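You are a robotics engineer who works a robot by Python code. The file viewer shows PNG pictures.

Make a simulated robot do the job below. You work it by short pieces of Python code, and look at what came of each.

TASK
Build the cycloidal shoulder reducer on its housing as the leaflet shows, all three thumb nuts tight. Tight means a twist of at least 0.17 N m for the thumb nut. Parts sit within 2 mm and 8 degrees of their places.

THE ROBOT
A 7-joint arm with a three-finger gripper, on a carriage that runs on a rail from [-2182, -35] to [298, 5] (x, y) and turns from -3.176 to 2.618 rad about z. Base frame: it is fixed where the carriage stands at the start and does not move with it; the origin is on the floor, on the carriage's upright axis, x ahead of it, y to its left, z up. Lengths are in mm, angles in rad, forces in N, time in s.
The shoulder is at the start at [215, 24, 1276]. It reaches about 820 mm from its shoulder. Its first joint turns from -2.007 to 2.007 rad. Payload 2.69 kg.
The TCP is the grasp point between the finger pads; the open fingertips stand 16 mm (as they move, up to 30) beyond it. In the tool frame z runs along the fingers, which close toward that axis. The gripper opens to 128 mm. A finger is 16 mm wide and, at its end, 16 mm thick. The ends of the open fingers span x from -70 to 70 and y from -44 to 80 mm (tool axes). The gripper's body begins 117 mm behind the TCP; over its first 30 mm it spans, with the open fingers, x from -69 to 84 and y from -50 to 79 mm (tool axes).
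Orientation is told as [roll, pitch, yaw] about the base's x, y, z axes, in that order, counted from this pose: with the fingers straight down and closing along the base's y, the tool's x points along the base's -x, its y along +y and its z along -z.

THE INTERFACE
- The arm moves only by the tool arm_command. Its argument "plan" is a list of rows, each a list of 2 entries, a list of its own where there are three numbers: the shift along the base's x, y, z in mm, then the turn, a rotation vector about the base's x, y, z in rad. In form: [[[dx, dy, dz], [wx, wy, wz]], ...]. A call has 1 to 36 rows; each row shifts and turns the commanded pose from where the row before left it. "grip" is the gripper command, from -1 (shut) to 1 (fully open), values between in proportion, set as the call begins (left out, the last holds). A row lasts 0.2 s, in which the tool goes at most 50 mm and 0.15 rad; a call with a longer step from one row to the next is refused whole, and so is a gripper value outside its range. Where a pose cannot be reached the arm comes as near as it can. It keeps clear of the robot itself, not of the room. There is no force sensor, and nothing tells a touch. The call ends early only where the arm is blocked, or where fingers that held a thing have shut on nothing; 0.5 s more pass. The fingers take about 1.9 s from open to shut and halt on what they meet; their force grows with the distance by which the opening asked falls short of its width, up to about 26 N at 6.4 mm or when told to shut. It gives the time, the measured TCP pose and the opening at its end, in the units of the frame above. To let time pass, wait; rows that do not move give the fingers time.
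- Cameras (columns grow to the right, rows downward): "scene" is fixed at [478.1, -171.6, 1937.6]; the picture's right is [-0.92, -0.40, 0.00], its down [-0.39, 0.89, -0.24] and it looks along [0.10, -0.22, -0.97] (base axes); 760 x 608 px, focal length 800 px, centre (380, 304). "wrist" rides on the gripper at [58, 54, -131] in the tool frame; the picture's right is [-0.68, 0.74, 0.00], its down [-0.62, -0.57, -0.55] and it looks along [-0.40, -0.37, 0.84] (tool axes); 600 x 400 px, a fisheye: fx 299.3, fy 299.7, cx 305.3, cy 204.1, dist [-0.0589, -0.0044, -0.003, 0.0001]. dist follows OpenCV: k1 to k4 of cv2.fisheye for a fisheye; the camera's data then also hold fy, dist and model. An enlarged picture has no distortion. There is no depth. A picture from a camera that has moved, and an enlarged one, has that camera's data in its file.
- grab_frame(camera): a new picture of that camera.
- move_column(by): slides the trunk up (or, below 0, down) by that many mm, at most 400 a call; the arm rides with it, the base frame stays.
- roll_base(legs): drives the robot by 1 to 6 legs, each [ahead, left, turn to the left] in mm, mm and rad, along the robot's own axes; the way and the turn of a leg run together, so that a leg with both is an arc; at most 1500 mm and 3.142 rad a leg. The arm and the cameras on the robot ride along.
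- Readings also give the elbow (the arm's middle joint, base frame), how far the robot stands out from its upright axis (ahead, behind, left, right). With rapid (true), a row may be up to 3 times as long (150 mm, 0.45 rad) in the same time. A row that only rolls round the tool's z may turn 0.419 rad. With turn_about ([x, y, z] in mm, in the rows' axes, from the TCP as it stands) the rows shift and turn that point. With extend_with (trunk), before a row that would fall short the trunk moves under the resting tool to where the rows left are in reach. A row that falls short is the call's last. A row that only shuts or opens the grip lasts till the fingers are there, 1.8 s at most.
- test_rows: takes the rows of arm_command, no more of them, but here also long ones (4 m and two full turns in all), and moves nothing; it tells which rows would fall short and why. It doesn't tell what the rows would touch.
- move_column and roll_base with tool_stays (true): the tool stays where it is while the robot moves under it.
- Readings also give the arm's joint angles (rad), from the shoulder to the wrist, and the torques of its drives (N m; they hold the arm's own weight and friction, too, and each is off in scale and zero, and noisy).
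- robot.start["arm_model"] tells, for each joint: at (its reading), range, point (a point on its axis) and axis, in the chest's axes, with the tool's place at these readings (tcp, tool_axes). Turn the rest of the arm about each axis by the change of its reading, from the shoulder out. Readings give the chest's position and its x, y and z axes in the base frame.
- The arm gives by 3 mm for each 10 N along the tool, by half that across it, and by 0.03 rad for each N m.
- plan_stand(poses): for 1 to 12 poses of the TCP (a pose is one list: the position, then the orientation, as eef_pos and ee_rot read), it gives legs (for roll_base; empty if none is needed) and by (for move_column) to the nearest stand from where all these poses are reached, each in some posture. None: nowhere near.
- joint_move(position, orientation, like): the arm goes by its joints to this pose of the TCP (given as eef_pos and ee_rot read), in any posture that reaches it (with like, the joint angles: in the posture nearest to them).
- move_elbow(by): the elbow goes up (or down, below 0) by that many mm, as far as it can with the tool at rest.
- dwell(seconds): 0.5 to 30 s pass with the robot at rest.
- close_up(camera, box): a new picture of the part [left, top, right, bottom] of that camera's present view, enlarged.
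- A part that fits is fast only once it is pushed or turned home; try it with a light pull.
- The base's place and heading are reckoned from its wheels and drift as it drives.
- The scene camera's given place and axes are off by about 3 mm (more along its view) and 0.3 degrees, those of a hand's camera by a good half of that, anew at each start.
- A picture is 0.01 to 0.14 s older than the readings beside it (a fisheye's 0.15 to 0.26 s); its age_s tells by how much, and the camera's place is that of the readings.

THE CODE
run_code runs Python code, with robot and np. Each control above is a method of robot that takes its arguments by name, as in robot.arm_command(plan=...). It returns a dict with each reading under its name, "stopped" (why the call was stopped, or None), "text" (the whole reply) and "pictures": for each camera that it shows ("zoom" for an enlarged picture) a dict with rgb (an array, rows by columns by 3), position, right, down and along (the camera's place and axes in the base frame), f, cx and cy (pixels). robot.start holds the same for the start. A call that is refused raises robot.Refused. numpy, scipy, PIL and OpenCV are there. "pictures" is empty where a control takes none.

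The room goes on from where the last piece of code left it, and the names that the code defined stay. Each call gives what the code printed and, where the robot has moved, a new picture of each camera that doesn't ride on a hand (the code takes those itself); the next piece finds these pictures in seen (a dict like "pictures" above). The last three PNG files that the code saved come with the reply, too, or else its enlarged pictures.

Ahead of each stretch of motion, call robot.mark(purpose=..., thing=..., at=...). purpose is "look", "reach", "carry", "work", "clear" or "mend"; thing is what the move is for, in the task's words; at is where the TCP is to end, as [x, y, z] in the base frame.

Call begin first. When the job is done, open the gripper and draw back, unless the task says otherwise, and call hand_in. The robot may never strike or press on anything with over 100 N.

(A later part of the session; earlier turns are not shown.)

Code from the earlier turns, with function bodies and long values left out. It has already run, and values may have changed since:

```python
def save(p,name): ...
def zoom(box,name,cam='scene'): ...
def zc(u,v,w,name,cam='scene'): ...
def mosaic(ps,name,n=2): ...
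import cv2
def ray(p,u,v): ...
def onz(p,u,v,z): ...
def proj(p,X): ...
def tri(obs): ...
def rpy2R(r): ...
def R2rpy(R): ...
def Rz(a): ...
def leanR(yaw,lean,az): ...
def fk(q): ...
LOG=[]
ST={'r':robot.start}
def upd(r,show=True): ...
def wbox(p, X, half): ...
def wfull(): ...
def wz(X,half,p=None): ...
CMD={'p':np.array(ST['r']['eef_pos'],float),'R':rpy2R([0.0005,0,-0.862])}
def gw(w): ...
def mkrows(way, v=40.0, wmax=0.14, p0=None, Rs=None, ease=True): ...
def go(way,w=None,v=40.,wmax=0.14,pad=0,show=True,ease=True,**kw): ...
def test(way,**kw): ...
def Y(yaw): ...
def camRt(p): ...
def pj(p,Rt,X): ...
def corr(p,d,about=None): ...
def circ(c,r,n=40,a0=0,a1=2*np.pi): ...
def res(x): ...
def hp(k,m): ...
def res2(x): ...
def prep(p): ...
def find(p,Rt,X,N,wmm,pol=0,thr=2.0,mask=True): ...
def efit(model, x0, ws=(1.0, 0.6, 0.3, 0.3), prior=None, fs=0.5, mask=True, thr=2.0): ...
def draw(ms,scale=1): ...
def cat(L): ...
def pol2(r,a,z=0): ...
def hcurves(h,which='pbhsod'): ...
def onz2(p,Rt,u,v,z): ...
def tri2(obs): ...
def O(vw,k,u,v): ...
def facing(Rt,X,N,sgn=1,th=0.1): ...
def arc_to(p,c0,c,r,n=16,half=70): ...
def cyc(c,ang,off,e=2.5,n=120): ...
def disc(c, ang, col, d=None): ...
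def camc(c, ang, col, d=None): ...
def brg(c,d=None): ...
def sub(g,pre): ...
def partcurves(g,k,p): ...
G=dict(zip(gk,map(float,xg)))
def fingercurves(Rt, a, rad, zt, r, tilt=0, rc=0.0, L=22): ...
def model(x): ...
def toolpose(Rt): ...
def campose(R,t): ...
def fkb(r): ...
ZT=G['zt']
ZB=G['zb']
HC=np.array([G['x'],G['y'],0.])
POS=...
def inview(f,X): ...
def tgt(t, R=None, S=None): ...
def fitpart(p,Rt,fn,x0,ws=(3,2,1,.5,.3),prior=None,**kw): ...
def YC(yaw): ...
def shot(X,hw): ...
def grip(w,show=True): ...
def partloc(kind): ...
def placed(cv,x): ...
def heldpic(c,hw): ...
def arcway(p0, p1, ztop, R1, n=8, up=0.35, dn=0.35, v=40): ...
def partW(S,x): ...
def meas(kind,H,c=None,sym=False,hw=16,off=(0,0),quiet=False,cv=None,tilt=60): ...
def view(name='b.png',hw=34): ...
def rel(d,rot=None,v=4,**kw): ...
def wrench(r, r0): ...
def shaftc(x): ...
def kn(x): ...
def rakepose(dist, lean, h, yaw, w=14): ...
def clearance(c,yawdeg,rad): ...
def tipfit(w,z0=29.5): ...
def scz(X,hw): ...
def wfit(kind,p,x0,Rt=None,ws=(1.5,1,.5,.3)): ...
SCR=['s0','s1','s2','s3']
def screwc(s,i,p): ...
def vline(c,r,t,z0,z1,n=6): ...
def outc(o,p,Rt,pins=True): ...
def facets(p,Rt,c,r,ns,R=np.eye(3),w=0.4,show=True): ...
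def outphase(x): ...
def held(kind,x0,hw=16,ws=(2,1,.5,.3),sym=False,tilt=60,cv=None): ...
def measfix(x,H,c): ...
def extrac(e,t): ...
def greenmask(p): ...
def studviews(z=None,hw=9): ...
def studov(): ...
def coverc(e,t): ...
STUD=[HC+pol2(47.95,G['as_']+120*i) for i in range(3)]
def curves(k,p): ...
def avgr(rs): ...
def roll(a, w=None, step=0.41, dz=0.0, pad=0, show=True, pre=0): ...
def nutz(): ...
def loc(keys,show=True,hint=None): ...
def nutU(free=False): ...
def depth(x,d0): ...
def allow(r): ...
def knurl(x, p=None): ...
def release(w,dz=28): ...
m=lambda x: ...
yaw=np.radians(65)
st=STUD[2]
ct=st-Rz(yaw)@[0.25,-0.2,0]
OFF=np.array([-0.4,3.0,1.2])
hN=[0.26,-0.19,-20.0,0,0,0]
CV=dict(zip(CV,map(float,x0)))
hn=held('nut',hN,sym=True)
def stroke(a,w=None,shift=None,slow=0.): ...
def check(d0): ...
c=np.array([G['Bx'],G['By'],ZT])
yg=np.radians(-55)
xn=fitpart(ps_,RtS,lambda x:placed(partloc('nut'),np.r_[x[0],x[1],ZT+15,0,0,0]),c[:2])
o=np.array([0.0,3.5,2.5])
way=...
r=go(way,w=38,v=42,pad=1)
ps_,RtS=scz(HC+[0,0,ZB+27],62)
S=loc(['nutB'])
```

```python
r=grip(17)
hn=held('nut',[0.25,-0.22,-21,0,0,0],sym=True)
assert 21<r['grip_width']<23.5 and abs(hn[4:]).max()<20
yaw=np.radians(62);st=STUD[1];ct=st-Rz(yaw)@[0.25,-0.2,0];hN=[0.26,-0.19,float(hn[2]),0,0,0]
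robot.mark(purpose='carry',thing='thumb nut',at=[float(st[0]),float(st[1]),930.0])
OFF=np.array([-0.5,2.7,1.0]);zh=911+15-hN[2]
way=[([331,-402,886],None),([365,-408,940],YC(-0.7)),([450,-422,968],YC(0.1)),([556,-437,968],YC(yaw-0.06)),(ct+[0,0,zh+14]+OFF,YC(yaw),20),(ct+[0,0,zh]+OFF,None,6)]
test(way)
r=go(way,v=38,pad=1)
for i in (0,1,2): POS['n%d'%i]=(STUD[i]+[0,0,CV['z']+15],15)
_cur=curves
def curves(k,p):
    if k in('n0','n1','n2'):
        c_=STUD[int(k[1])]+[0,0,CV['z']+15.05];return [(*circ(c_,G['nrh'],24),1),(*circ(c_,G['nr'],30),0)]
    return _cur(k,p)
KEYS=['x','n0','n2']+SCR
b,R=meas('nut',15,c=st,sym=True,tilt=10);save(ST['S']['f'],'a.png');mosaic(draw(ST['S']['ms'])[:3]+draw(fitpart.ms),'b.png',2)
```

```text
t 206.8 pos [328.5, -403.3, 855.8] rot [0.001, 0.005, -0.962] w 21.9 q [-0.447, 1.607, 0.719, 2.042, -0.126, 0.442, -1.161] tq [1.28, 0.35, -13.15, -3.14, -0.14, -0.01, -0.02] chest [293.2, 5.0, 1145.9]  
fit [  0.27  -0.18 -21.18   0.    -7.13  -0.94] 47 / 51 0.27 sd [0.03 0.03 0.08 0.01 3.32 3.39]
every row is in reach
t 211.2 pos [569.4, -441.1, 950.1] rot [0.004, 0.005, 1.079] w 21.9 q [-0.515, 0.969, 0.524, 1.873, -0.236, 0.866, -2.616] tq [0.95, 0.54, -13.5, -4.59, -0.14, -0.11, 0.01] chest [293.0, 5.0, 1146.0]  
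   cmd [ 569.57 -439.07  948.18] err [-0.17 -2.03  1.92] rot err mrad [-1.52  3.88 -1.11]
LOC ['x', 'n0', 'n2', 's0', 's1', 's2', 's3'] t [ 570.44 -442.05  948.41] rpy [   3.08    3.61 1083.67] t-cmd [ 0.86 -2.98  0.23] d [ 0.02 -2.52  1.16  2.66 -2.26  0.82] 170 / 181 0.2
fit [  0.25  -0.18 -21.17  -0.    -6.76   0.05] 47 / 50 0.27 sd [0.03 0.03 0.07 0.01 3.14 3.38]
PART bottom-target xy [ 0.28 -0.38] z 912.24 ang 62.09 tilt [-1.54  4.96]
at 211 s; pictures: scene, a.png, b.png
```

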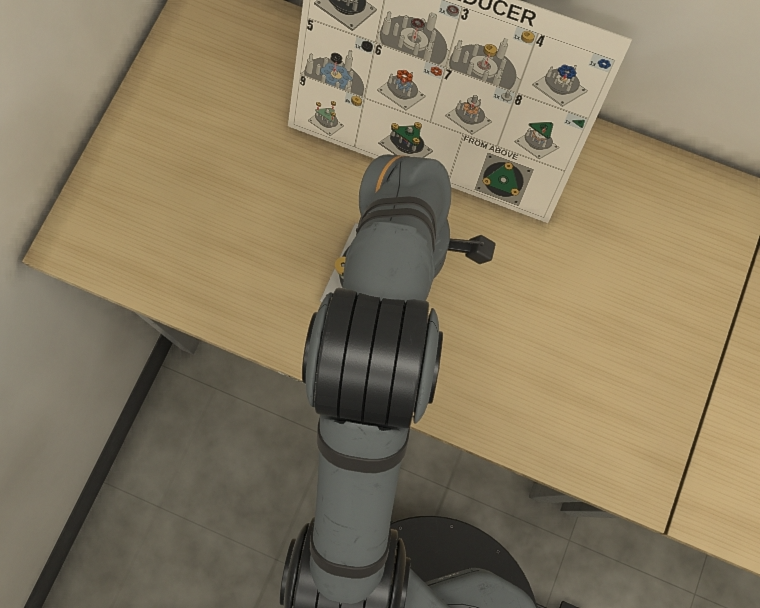

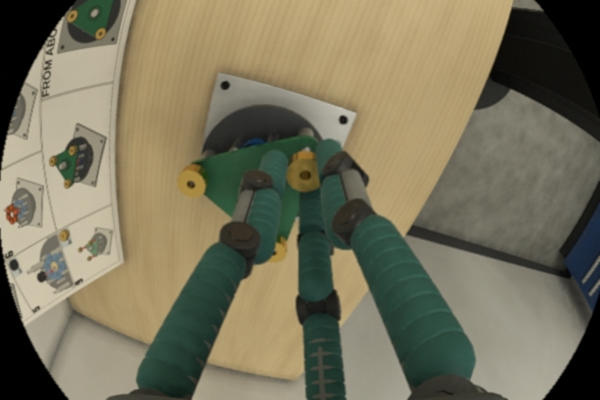

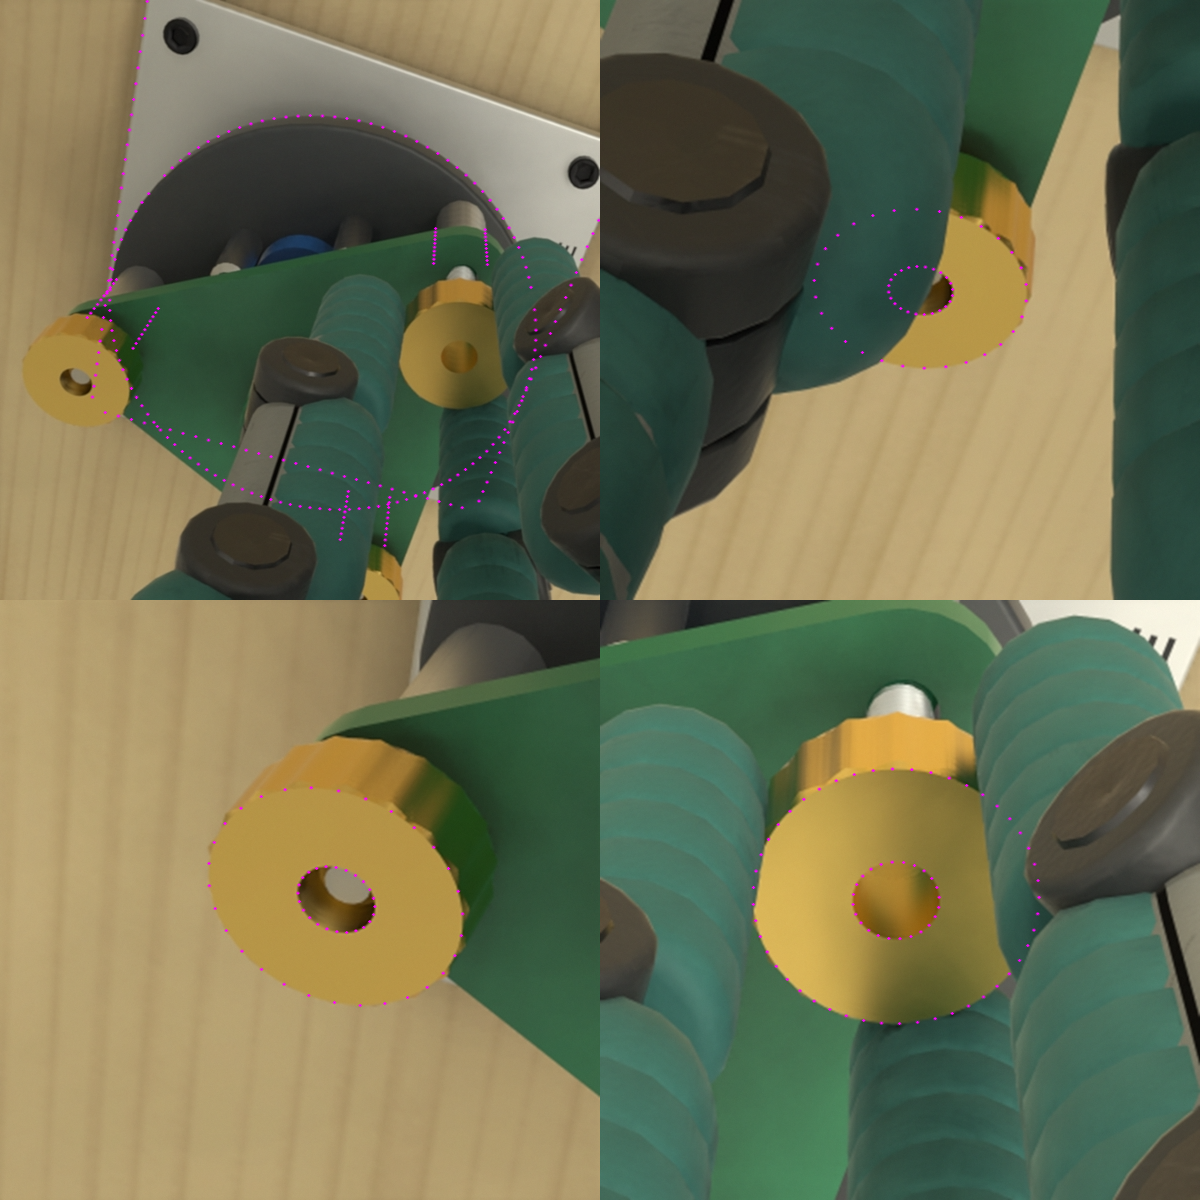

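```python
import inspect
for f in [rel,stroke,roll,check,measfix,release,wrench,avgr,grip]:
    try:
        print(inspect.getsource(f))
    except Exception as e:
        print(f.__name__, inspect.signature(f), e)
print(CMD, ST)
print(st, hN)
b,R=measfix(hN,15,st)
print(b, b[:2]-st[:2])
```

```text
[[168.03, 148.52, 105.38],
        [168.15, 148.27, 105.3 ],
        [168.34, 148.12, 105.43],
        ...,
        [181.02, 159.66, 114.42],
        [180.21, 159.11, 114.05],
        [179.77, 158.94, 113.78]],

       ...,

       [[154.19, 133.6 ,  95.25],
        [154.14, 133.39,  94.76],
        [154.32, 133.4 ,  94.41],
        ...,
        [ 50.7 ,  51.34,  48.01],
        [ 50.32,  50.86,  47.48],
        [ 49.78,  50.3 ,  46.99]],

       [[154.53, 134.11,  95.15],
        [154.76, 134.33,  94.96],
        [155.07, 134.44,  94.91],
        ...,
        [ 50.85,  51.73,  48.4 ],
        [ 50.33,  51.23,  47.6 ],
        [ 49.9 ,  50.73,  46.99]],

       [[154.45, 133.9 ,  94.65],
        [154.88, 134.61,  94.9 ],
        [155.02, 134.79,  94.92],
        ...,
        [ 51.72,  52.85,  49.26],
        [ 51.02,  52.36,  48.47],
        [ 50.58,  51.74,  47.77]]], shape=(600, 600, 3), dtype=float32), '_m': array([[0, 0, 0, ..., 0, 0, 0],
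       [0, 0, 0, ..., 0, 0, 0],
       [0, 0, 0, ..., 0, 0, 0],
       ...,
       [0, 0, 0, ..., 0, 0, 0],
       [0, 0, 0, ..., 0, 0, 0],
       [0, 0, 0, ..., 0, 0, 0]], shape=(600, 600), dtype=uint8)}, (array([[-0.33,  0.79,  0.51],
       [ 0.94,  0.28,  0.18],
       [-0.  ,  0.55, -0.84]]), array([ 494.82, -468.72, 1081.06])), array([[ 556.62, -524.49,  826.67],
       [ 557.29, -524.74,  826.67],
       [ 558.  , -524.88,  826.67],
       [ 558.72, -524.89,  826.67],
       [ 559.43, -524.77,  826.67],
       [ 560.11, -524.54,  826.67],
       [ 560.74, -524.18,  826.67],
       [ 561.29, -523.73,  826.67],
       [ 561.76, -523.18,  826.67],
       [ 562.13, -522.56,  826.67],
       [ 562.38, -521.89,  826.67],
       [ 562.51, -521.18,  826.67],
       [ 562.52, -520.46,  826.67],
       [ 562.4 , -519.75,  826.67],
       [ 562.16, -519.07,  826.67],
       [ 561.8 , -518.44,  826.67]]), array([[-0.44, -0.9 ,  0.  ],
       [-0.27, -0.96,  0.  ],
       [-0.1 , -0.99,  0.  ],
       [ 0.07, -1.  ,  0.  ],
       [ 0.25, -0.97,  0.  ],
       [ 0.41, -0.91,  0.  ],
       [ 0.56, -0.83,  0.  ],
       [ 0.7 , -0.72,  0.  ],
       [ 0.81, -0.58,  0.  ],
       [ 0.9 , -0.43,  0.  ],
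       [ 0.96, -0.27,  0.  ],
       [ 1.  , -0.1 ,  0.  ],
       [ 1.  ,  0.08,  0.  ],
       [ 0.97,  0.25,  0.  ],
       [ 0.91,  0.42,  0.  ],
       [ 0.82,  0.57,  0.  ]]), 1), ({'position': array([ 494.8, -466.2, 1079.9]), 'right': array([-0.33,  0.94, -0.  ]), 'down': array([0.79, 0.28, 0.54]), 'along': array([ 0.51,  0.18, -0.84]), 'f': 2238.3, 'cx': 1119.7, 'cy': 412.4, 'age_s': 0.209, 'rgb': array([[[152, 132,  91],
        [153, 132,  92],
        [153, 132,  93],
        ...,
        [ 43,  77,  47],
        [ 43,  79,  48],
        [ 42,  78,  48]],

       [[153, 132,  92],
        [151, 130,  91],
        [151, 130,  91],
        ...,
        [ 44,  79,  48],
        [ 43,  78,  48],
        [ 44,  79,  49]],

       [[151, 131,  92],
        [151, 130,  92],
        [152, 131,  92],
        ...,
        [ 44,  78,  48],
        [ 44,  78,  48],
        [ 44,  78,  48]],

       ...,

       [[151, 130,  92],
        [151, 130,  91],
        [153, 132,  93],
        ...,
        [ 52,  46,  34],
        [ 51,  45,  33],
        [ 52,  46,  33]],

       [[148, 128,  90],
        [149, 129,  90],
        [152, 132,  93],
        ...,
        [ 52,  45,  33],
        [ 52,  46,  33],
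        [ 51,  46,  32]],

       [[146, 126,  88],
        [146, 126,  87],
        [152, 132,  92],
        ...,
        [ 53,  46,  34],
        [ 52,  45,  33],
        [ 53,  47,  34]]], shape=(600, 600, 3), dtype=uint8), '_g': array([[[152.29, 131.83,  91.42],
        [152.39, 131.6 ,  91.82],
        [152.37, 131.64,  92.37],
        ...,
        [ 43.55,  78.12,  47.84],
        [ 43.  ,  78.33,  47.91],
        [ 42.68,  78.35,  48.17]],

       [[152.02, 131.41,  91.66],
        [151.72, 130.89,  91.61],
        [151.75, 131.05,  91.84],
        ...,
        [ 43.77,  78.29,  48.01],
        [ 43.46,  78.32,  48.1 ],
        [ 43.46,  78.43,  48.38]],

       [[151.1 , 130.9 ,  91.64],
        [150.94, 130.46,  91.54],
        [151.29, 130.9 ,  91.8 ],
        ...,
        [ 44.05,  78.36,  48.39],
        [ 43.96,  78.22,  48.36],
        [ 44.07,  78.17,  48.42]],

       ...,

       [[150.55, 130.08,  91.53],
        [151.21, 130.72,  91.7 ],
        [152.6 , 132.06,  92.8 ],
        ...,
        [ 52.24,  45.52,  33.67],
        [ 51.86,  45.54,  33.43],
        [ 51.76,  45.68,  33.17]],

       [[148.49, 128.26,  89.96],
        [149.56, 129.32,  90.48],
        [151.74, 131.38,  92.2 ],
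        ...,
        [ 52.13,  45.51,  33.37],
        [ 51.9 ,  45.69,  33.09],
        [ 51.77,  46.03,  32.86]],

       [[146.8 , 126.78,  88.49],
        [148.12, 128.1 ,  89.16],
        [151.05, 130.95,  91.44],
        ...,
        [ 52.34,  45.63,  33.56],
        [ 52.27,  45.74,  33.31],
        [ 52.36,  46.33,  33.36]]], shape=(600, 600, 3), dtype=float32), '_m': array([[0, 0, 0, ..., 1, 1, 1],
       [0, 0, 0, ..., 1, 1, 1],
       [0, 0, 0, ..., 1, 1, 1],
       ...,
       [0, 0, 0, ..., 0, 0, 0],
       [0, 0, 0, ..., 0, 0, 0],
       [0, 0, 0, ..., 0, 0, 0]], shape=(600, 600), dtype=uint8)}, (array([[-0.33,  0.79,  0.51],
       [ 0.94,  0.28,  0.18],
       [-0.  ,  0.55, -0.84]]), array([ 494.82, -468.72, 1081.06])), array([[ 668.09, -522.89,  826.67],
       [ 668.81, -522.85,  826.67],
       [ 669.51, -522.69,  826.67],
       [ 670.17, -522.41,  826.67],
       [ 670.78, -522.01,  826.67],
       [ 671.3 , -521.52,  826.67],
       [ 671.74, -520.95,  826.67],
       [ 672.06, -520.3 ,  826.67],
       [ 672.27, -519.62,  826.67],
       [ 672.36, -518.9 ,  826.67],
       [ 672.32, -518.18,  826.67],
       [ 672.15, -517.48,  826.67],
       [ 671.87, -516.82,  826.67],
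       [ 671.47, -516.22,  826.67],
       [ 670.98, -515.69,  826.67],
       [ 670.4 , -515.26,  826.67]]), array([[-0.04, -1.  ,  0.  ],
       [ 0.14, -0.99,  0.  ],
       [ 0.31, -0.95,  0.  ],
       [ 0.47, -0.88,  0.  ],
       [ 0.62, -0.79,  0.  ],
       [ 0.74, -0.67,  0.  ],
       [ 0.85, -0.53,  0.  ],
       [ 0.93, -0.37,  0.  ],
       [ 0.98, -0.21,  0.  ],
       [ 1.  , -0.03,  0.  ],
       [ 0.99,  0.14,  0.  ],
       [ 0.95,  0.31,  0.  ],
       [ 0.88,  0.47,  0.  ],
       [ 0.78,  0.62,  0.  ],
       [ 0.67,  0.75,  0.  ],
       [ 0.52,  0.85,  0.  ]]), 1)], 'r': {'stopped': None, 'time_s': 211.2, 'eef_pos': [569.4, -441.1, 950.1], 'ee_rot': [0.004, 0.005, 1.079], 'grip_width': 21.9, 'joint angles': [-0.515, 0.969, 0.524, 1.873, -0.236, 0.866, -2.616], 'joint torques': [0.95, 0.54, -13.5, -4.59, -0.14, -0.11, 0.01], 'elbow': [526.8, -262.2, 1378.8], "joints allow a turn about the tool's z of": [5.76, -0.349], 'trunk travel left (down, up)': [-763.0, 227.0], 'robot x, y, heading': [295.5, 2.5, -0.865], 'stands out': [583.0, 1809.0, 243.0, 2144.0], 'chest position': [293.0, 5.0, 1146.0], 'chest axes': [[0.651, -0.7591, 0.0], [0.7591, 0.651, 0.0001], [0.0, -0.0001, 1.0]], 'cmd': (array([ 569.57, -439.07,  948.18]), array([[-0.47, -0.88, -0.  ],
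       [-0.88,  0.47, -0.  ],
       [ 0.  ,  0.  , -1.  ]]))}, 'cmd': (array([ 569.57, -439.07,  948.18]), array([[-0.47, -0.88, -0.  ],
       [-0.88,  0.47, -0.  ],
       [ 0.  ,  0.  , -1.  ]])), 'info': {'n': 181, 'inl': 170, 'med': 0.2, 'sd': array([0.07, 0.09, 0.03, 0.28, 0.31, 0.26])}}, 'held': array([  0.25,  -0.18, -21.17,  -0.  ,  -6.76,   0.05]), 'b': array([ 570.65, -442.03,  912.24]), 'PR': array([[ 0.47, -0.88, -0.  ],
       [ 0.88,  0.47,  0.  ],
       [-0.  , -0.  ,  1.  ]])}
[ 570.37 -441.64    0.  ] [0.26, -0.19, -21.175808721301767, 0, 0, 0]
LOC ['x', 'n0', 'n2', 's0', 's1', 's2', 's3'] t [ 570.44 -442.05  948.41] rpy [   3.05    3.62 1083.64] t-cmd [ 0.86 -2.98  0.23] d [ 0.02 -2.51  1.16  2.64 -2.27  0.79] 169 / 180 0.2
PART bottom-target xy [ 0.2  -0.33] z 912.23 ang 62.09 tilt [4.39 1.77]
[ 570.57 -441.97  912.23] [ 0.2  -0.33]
at 211 s; pictures: 1186_zoom.png, 1187_zoom.png, 1188_zoom.png
```

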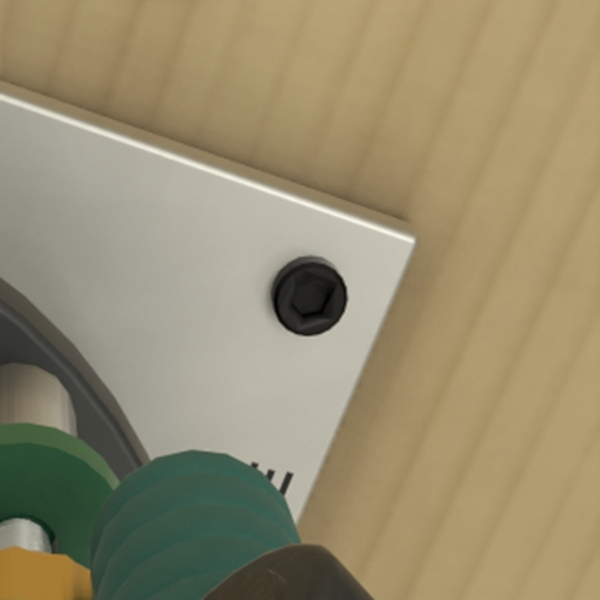

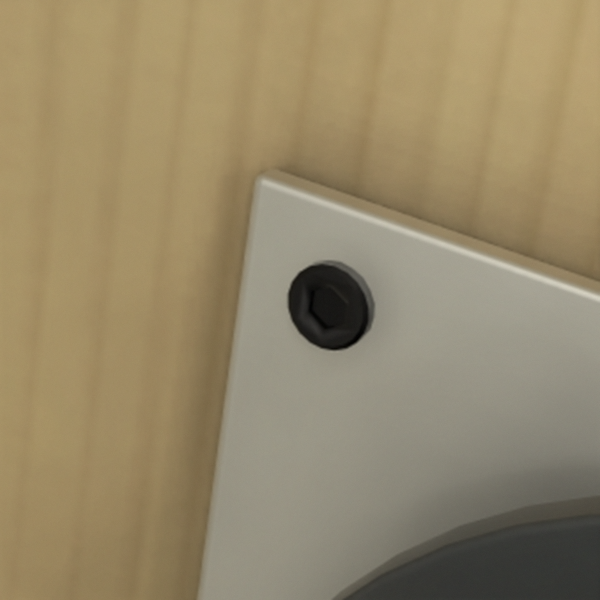

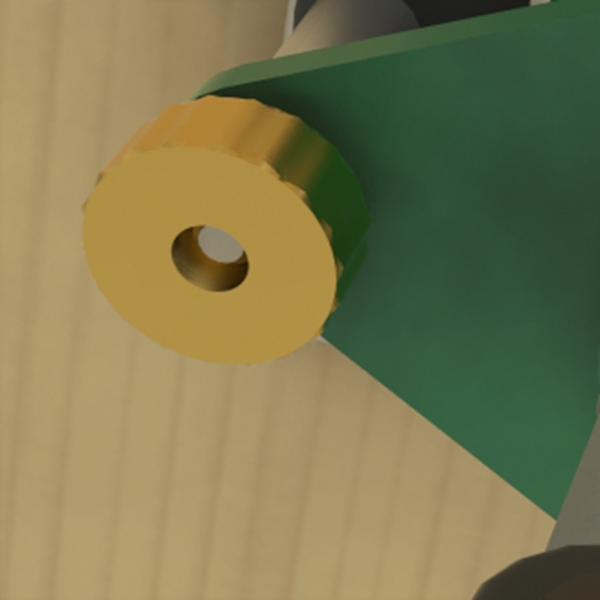

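```python
rf=[LOG[-1]]
off=b[:2]-st[:2]
r=rel([-0.7*off[0],-0.7*off[1],-6.3],v=3.3,pad=1)
rf.append(LOG[-1]); rfree=avgr(rf)
b,R=measfix(hN,15,st)
print(b, b[:2]-st[:2])
```

```text
t 211.9 pos [570.2, -441.2, 943.0] rot [0.004, 0.007, 1.08] w 21.9 q [-0.52, 0.972, 0.538, 1.88, -0.229, 0.84, -2.606] tq [1.01, 1.24, -12.85, -4.34, -0.13, -0.11, 0.04] chest [293.0, 5.0, 1146.0]  
   cmd [ 569.43 -438.84  941.88] err [ 0.77 -2.36  1.12] rot err mrad [-3.29  4.83 -0.12]
LOC ['x', 'n0', 'n2', 's0', 's1', 's2', 's3'] t [ 571.09 -441.84  942.86] rpy [   3.56    3.61 1083.24] t-cmd [ 1.66 -3.    0.99] d [ 0.22 -3.41  2.24  3.92  0.06  2.25] 181 / 188 0.15
PART bottom-target xy [ 0.84 -0.11] z 906.69 ang 62.07 tilt [4.84 1.52]
[ 571.21 -441.76  906.69] [ 0.84 -0.11]
at 212 s; pictures: scene, 1195_zoom.png, 1196_zoom.png, 1197_zoom.png
```

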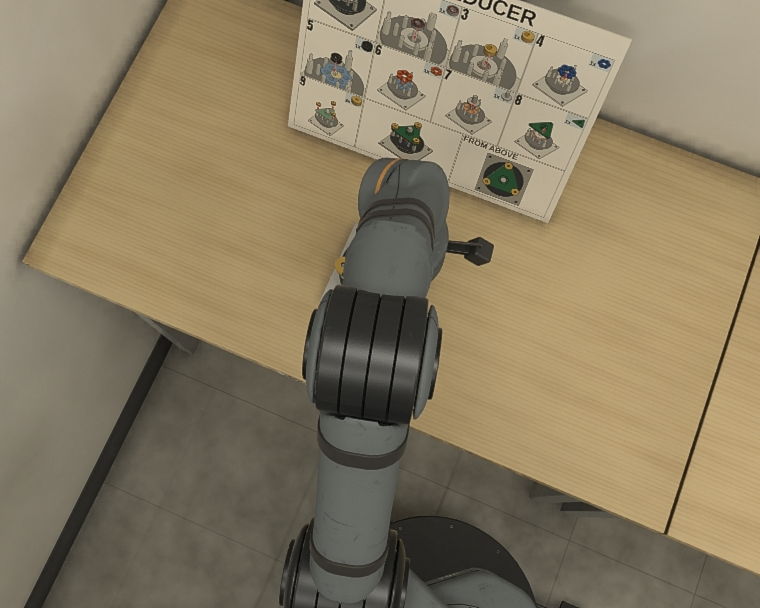

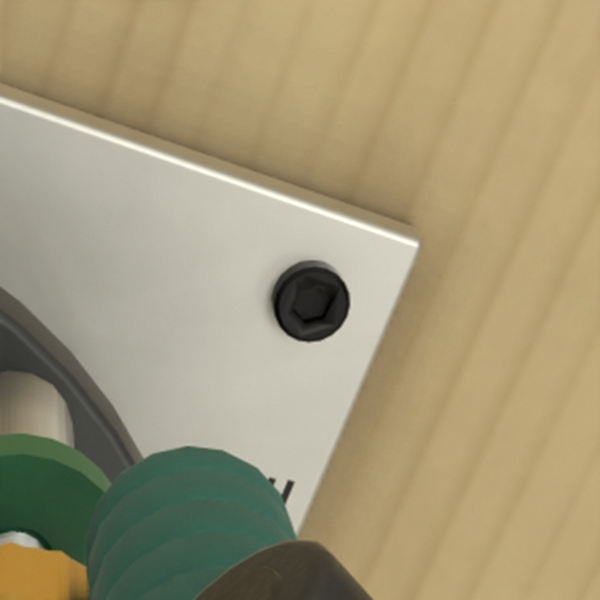

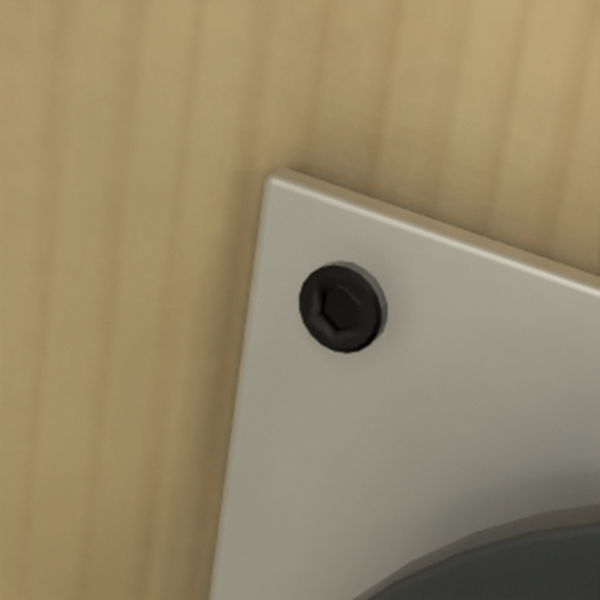

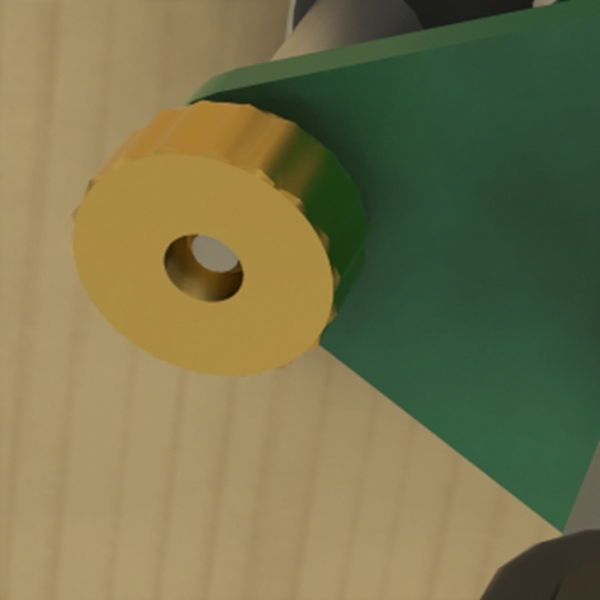

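```python
p0=CMD['p'].copy() if isinstance(CMD,dict) and 'p' in CMD else None
print(type(CMD), list(CMD.keys()) if isinstance(CMD,dict) else None)
r=go([(p0+np.array([-0.75,0.05,-1.5]),None),(p0+np.array([-0.85,0.1,-4.9]),None)],v=1.7,pad=1)
b,R=measfix(hN,15,st)
print(b, b[:2]-st[:2], wrench(LOG[-1],rfree))
x=held('nut',hN,sym=True)
print(x if not isinstance(x,tuple) else x[0])
```

```text
<class 'dict'> ['p', 'R']
t 213.0 pos [568.7, -441.0, 936.7] rot [0.002, 0.007, 1.08] w 21.9 q [-0.522, 0.977, 0.55, 1.887, -0.223, 0.819, -2.604] tq [0.72, 0.45, -13.43, -4.28, -0.15, 0.01, -0.02] chest [293.0, 5.1, 1146.0]  
   cmd [ 568.58 -438.74  936.98] err [ 0.12 -2.26 -0.28] rot err mrad [-4.23  3.06 -0.11]
LOC ['x', 'n0', 'n2', 's0', 's1', 's2', 's3'] t [ 569.93 -441.85  935.61] rpy [   3.61    3.53 1083.39] t-cmd [ 1.35 -3.11 -1.37] d [ 0.47 -2.44 -1.32  2.49 -1.04  1.36] 184 / 198 0.19
PART bottom-target xy [-0.32 -0.12] z 899.43 ang 62.07 tilt [4.84 1.43]
[ 570.05 -441.77  899.43] [-0.32 -0.12] [-0.1  -0.5  -0.68]
fit [  0.25  -0.19 -21.16  -0.    -5.22   0.89] 45 / 47 0.14 sd [0.03 0.03 0.07 0.01 3.3  3.53]
[  0.25  -0.19 -21.16  -0.    -5.22   0.89]
at 213 s; pictures: scene, 1206_zoom.png, 1207_zoom.png, 1209_zoom.png
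```

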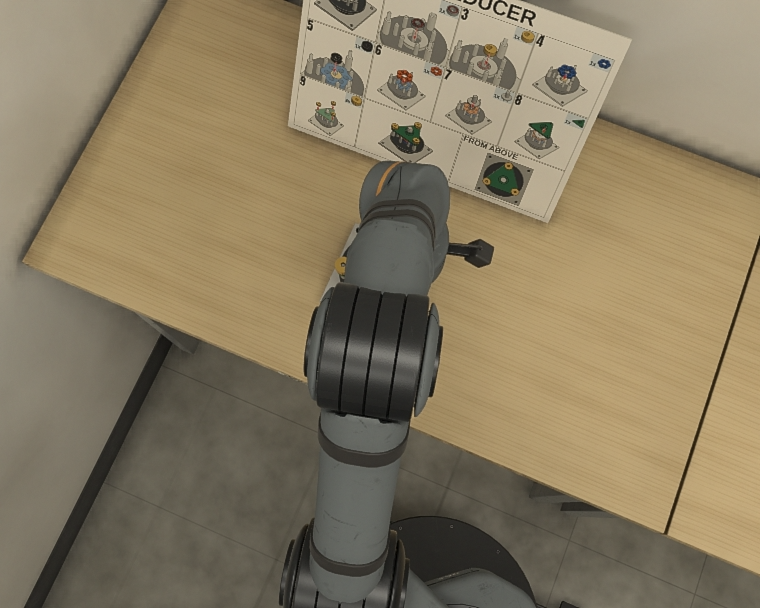

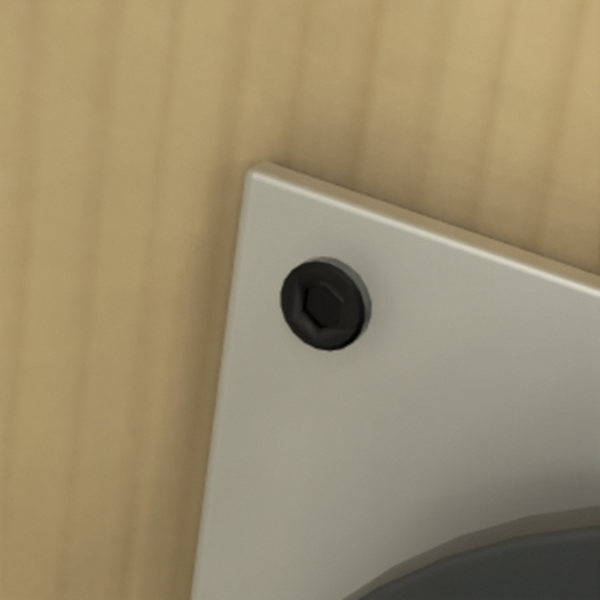

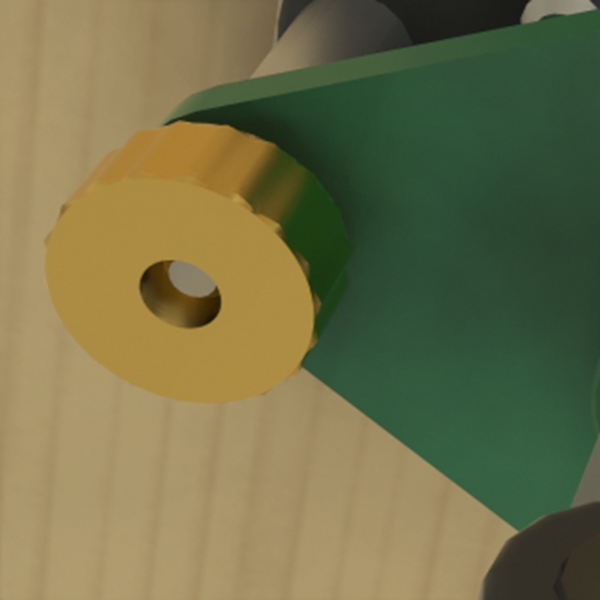

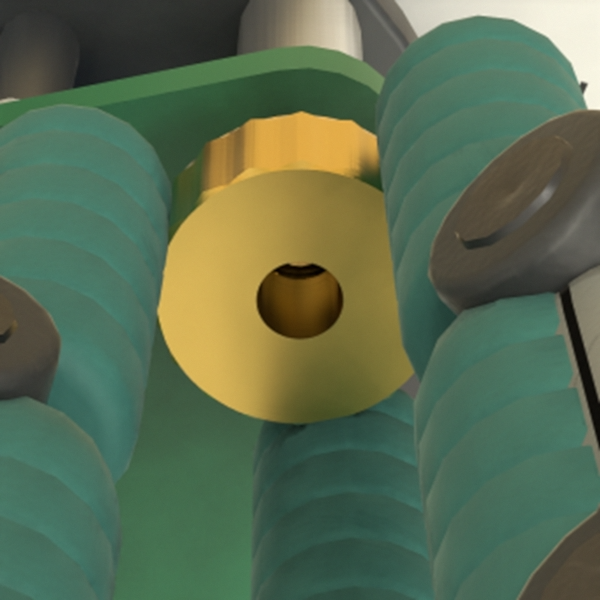

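```python
r=rel([0.15,0.05,-5.8],v=2,pad=1)
b,R=measfix(hN,15,st)
print(b, b[:2]-st[:2], wrench(LOG[-1],rfree))
dd=check(5.8); print(dd)
```

```text
t 214.1 pos [568.7, -441.8, 934.1] rot [-0.001, 0.004, 1.081] w 21.9 q [-0.522, 0.979, 0.56, 1.89, -0.215, 0.799, -2.601] tq [1.84, 1.68, -11.0, -2.41, -0.65, 0.13, -0.08] chest [293.1, 5.4, 1146.1]  
   cmd [ 568.73 -438.69  931.18] err [-0.03 -3.11  2.92] rot err mrad [-3.  -1.   0.9]
LOC ['x', 'n0', 'n2', 's0', 's1', 's2', 's3'] t [ 570.36 -441.68  930.91] rpy [   2.75    2.88 1082.96] t-cmd [ 1.62 -2.99 -0.27] d [-0.56 -3.27 -0.9   3.43  0.57  0.08] 187 / 201 0.18
PART bottom-target xy [0.14 0.06] z 894.73 ang 62.05 tilt [3.78 1.25]
[ 570.51 -441.59  894.73] [0.14 0.06] [ 2.84 -0.83  6.06]
nut in hand [  0.18  -0.11 -21.24] stud tip below nut top 5.8 -> gap 3.23 60
5.7973570712505325
at 214 s; pictures: scene, 1219_zoom.png, 1221_zoom.png, 1223_zoom.png
```

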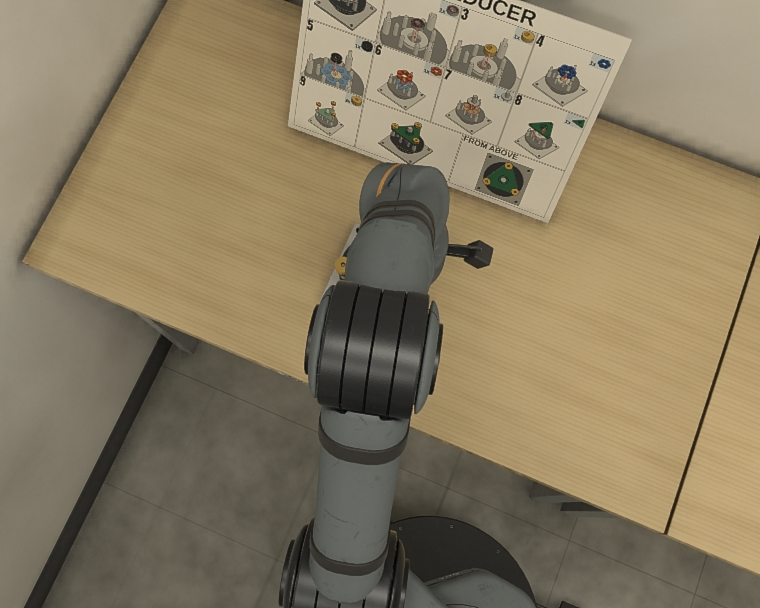

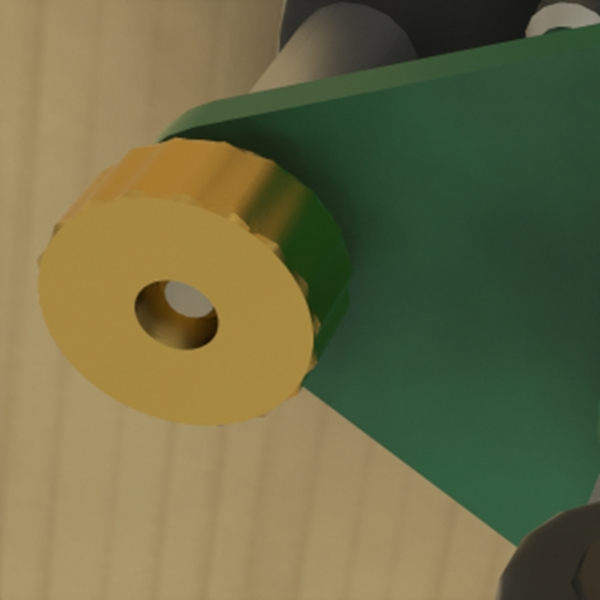

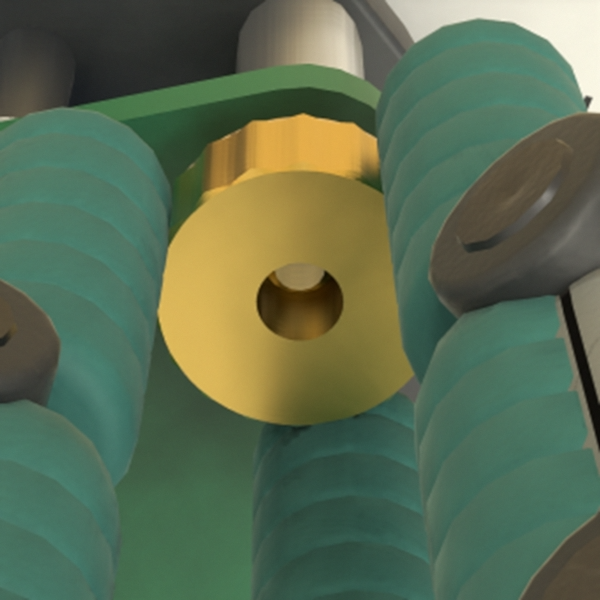

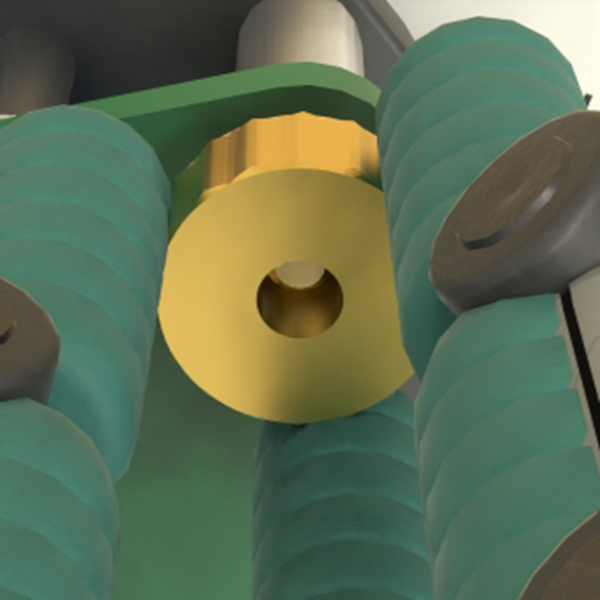

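```python
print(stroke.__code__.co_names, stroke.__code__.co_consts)
robot.mark(purpose='work',thing='thumb nut',at=[float(CMD['p'][0]),float(CMD['p'][1]),float(CMD['p'][2]-2.8)])
r=stroke(5.0,shift=np.array([0,0,-0.6]))
print(wrench(LOG[-1],rfree))
dd=check(dd-0.8); print(dd)
```

```text
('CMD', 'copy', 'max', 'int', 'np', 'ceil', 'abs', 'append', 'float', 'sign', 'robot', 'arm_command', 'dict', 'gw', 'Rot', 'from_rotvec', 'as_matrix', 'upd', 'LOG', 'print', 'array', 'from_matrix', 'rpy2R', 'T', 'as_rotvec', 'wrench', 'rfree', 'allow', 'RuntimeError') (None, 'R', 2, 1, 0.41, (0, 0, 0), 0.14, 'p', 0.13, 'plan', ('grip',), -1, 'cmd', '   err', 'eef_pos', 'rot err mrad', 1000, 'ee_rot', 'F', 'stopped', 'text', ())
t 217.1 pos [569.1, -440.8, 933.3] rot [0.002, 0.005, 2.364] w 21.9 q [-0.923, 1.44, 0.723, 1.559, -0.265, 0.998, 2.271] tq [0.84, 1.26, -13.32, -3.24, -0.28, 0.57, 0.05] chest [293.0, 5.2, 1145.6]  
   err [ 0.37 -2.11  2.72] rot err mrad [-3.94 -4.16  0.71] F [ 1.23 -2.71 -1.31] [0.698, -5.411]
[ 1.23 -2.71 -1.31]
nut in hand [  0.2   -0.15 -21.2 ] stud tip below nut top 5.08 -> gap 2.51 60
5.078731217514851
at 217 s; pictures: scene, 1227_zoom.png, 1229_zoom.png
```

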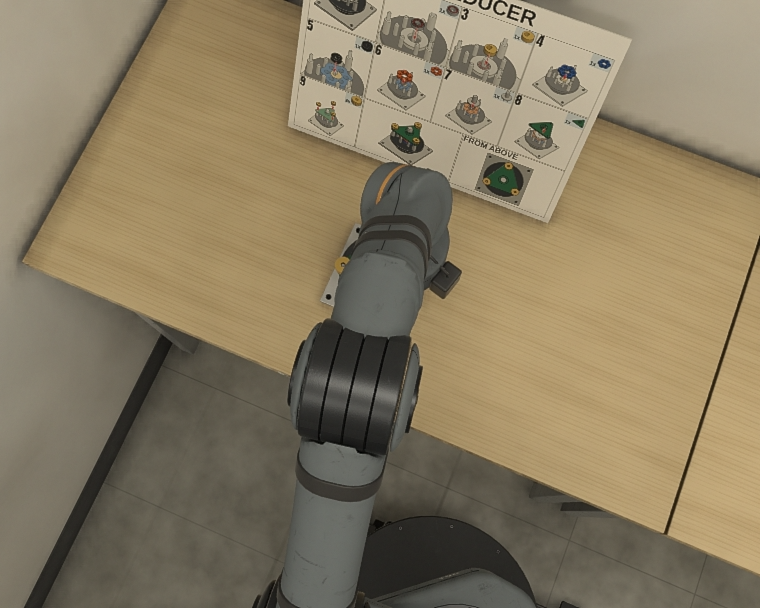

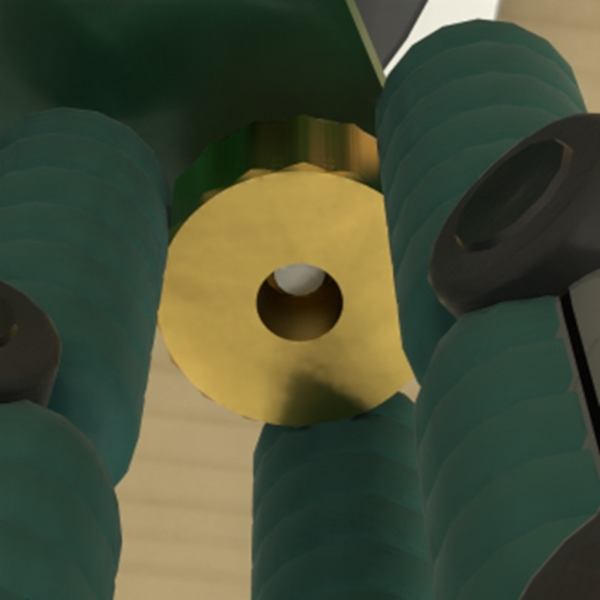

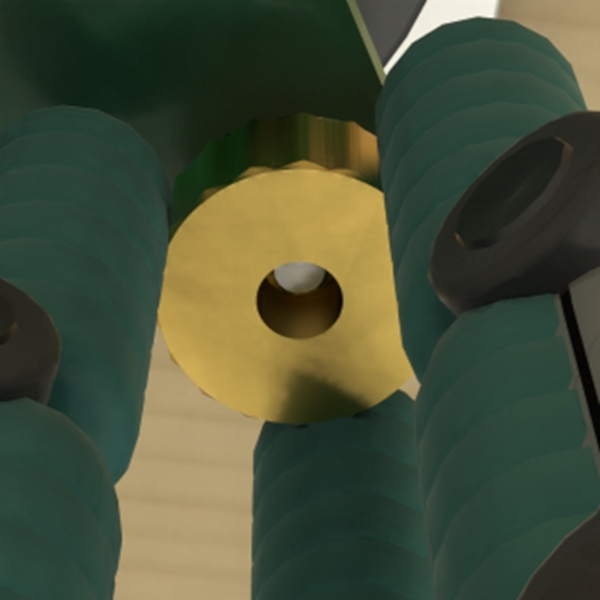

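```python
r=stroke(-5.0,w=30)
r=stroke(5.0,w=17.5,shift=np.array([0,0,-0.75]))
dd=check(dd-0.8); print(dd)
```

```text
t 220.6 pos [567.8, -440.5, 930.7] rot [-0.001, 0.003, 1.09] w 30.2 q [-0.529, 0.991, 0.565, 1.885, -0.213, 0.799, -2.62] tq [2.04, 0.72, -12.56, -4.4, -0.08, -0.18, -0.07] chest [292.4, 6.6, 1145.6]  
   err [-0.93 -1.81  0.12] rot err mrad [-2.11 -1.48  9.9 ] F [0.14 0.42 1.73] [5.76, -0.524]
t 224.3 pos [569.0, -441.2, 929.9] rot [-0.001, 0.001, 2.363] w 22.9 q [-0.908, 1.426, 0.723, 1.566, -0.26, 0.997, 2.269] tq [3.03, 1.67, -14.71, -5.56, -0.83, -0.33, -0.02] chest [292.5, 6.1, 1145.4]  
   err [ 0.27 -2.51  0.07] rot err mrad [ 1.01 -3.42 -0.29] F [ 2.97  0.77 -4.18] [0.698, -5.411]
nut in hand [  0.15  -0.28 -19.93] stud tip below nut top 4.27 -> gap 1.7 60
4.269388117463616
at 224 s; pictures: scene, 1234_zoom.png, 1236_zoom.png
```

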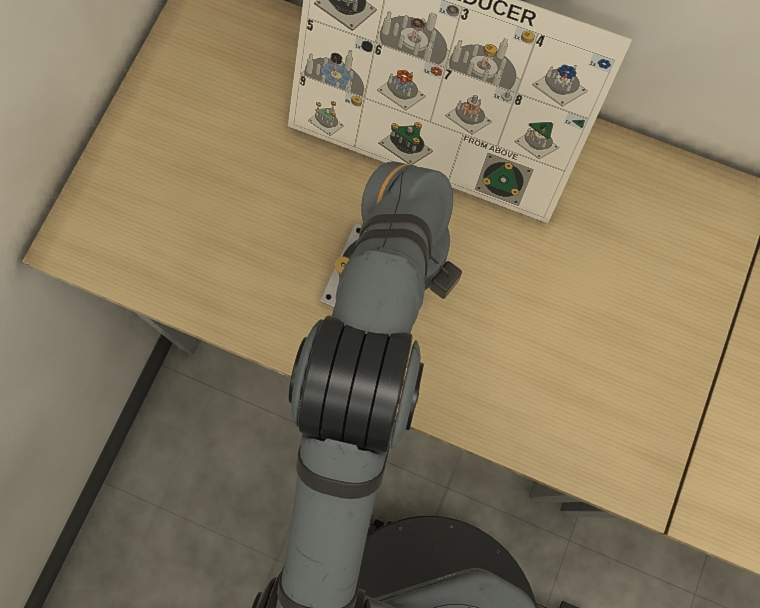

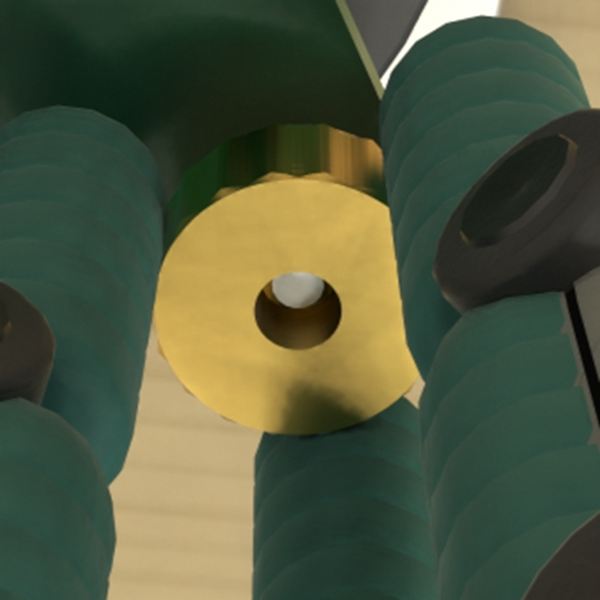

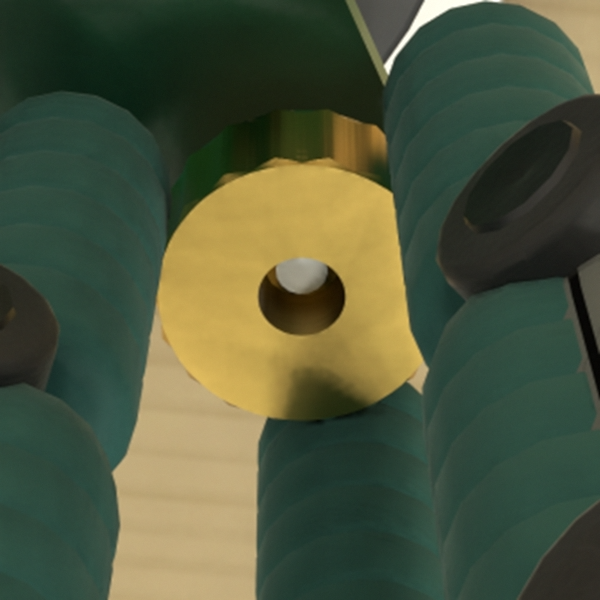

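```python
r=stroke(-5.0,w=30)
r=stroke(5.0,w=17.5,shift=np.array([0,0,-0.75]))
dd=check(dd-0.8); print(dd)
```

```text
t 227.8 pos [568.7, -441.4, 930.3] rot [0.0, 0.001, 1.091] w 30.2 q [-0.534, 0.997, 0.569, 1.885, -0.209, 0.796, -2.62] tq [0.76, 0.71, -13.51, -4.18, -0.13, -0.16, 0.01] chest [293.8, 3.6, 1145.3]  
   err [-0.03 -2.71  0.47] rot err mrad [ 0.12 -1.53 10.9 ] F [-0.2   0.06  0.23] [5.76, -0.524]
t 231.5 pos [569.2, -441.2, 929.4] rot [-0.001, 0.0, 2.369] w 22.3 q [-0.906, 1.424, 0.726, 1.566, -0.262, 0.993, 2.269] tq [2.53, 1.72, -14.7, -5.36, -0.72, -0.36, -0.09] chest [294.2, 4.0, 1145.8]  
   err [ 0.47 -2.51  0.32] rot err mrad [ 1.72 -2.7   5.71] F [ 2.47  0.82 -3.59] [0.698, -5.411]
nut in hand [  0.25  -0.17 -20.11] stud tip below nut top 3.49 -> gap 0.92 59
3.489925319212928
at 231 s; pictures: scene, 1241_zoom.png, 1243_zoom.png
```

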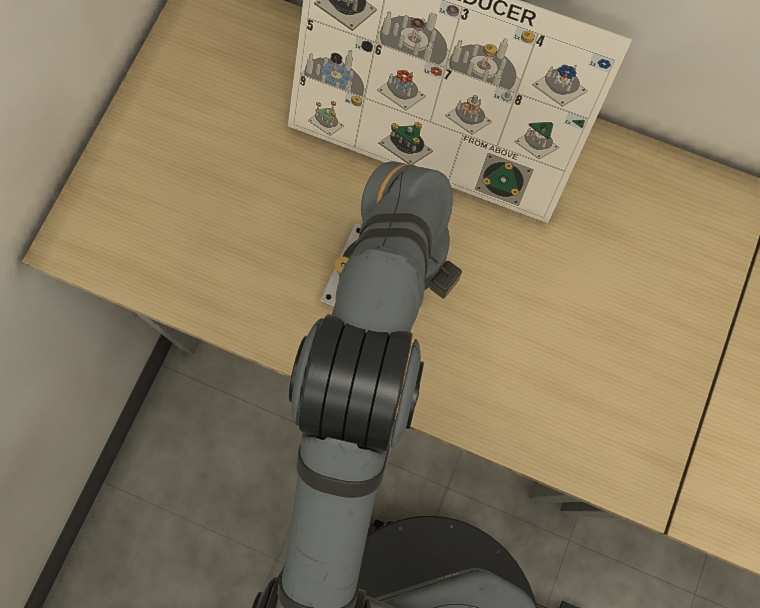

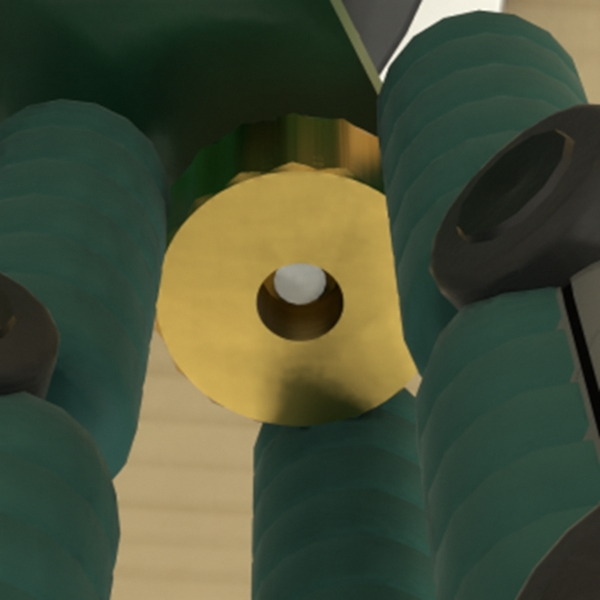

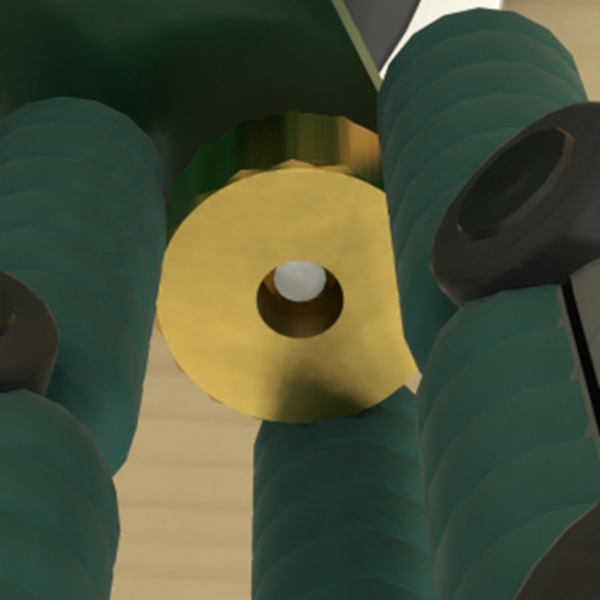

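```python
r=stroke(-4.7,w=30)
r=stroke(3.85,w=14.5,shift=np.array([0,0,-0.6]),slow=0.65)
print(LOG[-1]['joint torques'])
dd=check(2.85); print(dd)
```

```text
t 234.8 pos [568.8, -441.4, 930.1] rot [-0.002, 0.006, 0.789] w 29.5 q [-0.588, 1.061, 0.592, 1.848, -0.215, 0.81, -2.334] tq [1.29, 0.51, -13.22, -3.99, -0.12, -0.1, -0.03] chest [294.1, 5.2, 1146.1]  
   err [ 0.07 -2.71  1.02] rot err mrad [-4.65  0.84  8.91] F [-0.01 -0.09  0.86] [5.411, -0.698]
t 239.0 pos [568.6, -441.4, 928.7] rot [-0.002, -0.001, 2.582] w 22.0 q [-0.908, 1.424, 0.73, 1.564, -0.262, 0.993, 2.054] tq [1.28, 1.62, -15.0, -5.57, 0.03, 0.04, 0.39] chest [294.1, 5.4, 1146.1]  
   err [-0.13 -2.71  0.22] rot err mrad [ 3.24 -2.23 18.71] F [-0.02 -0.4  -5.36] [0.873, -5.236]
[1.28, 1.62, -15.0, -5.57, 0.03, 0.04, 0.39]
nut in hand [  0.2   -0.19 -19.93] stud tip below nut top 2.87 -> gap 0.3 58
2.8697542413855293
at 239 s; pictures: scene, 1248_zoom.png, 1250_zoom.png
```

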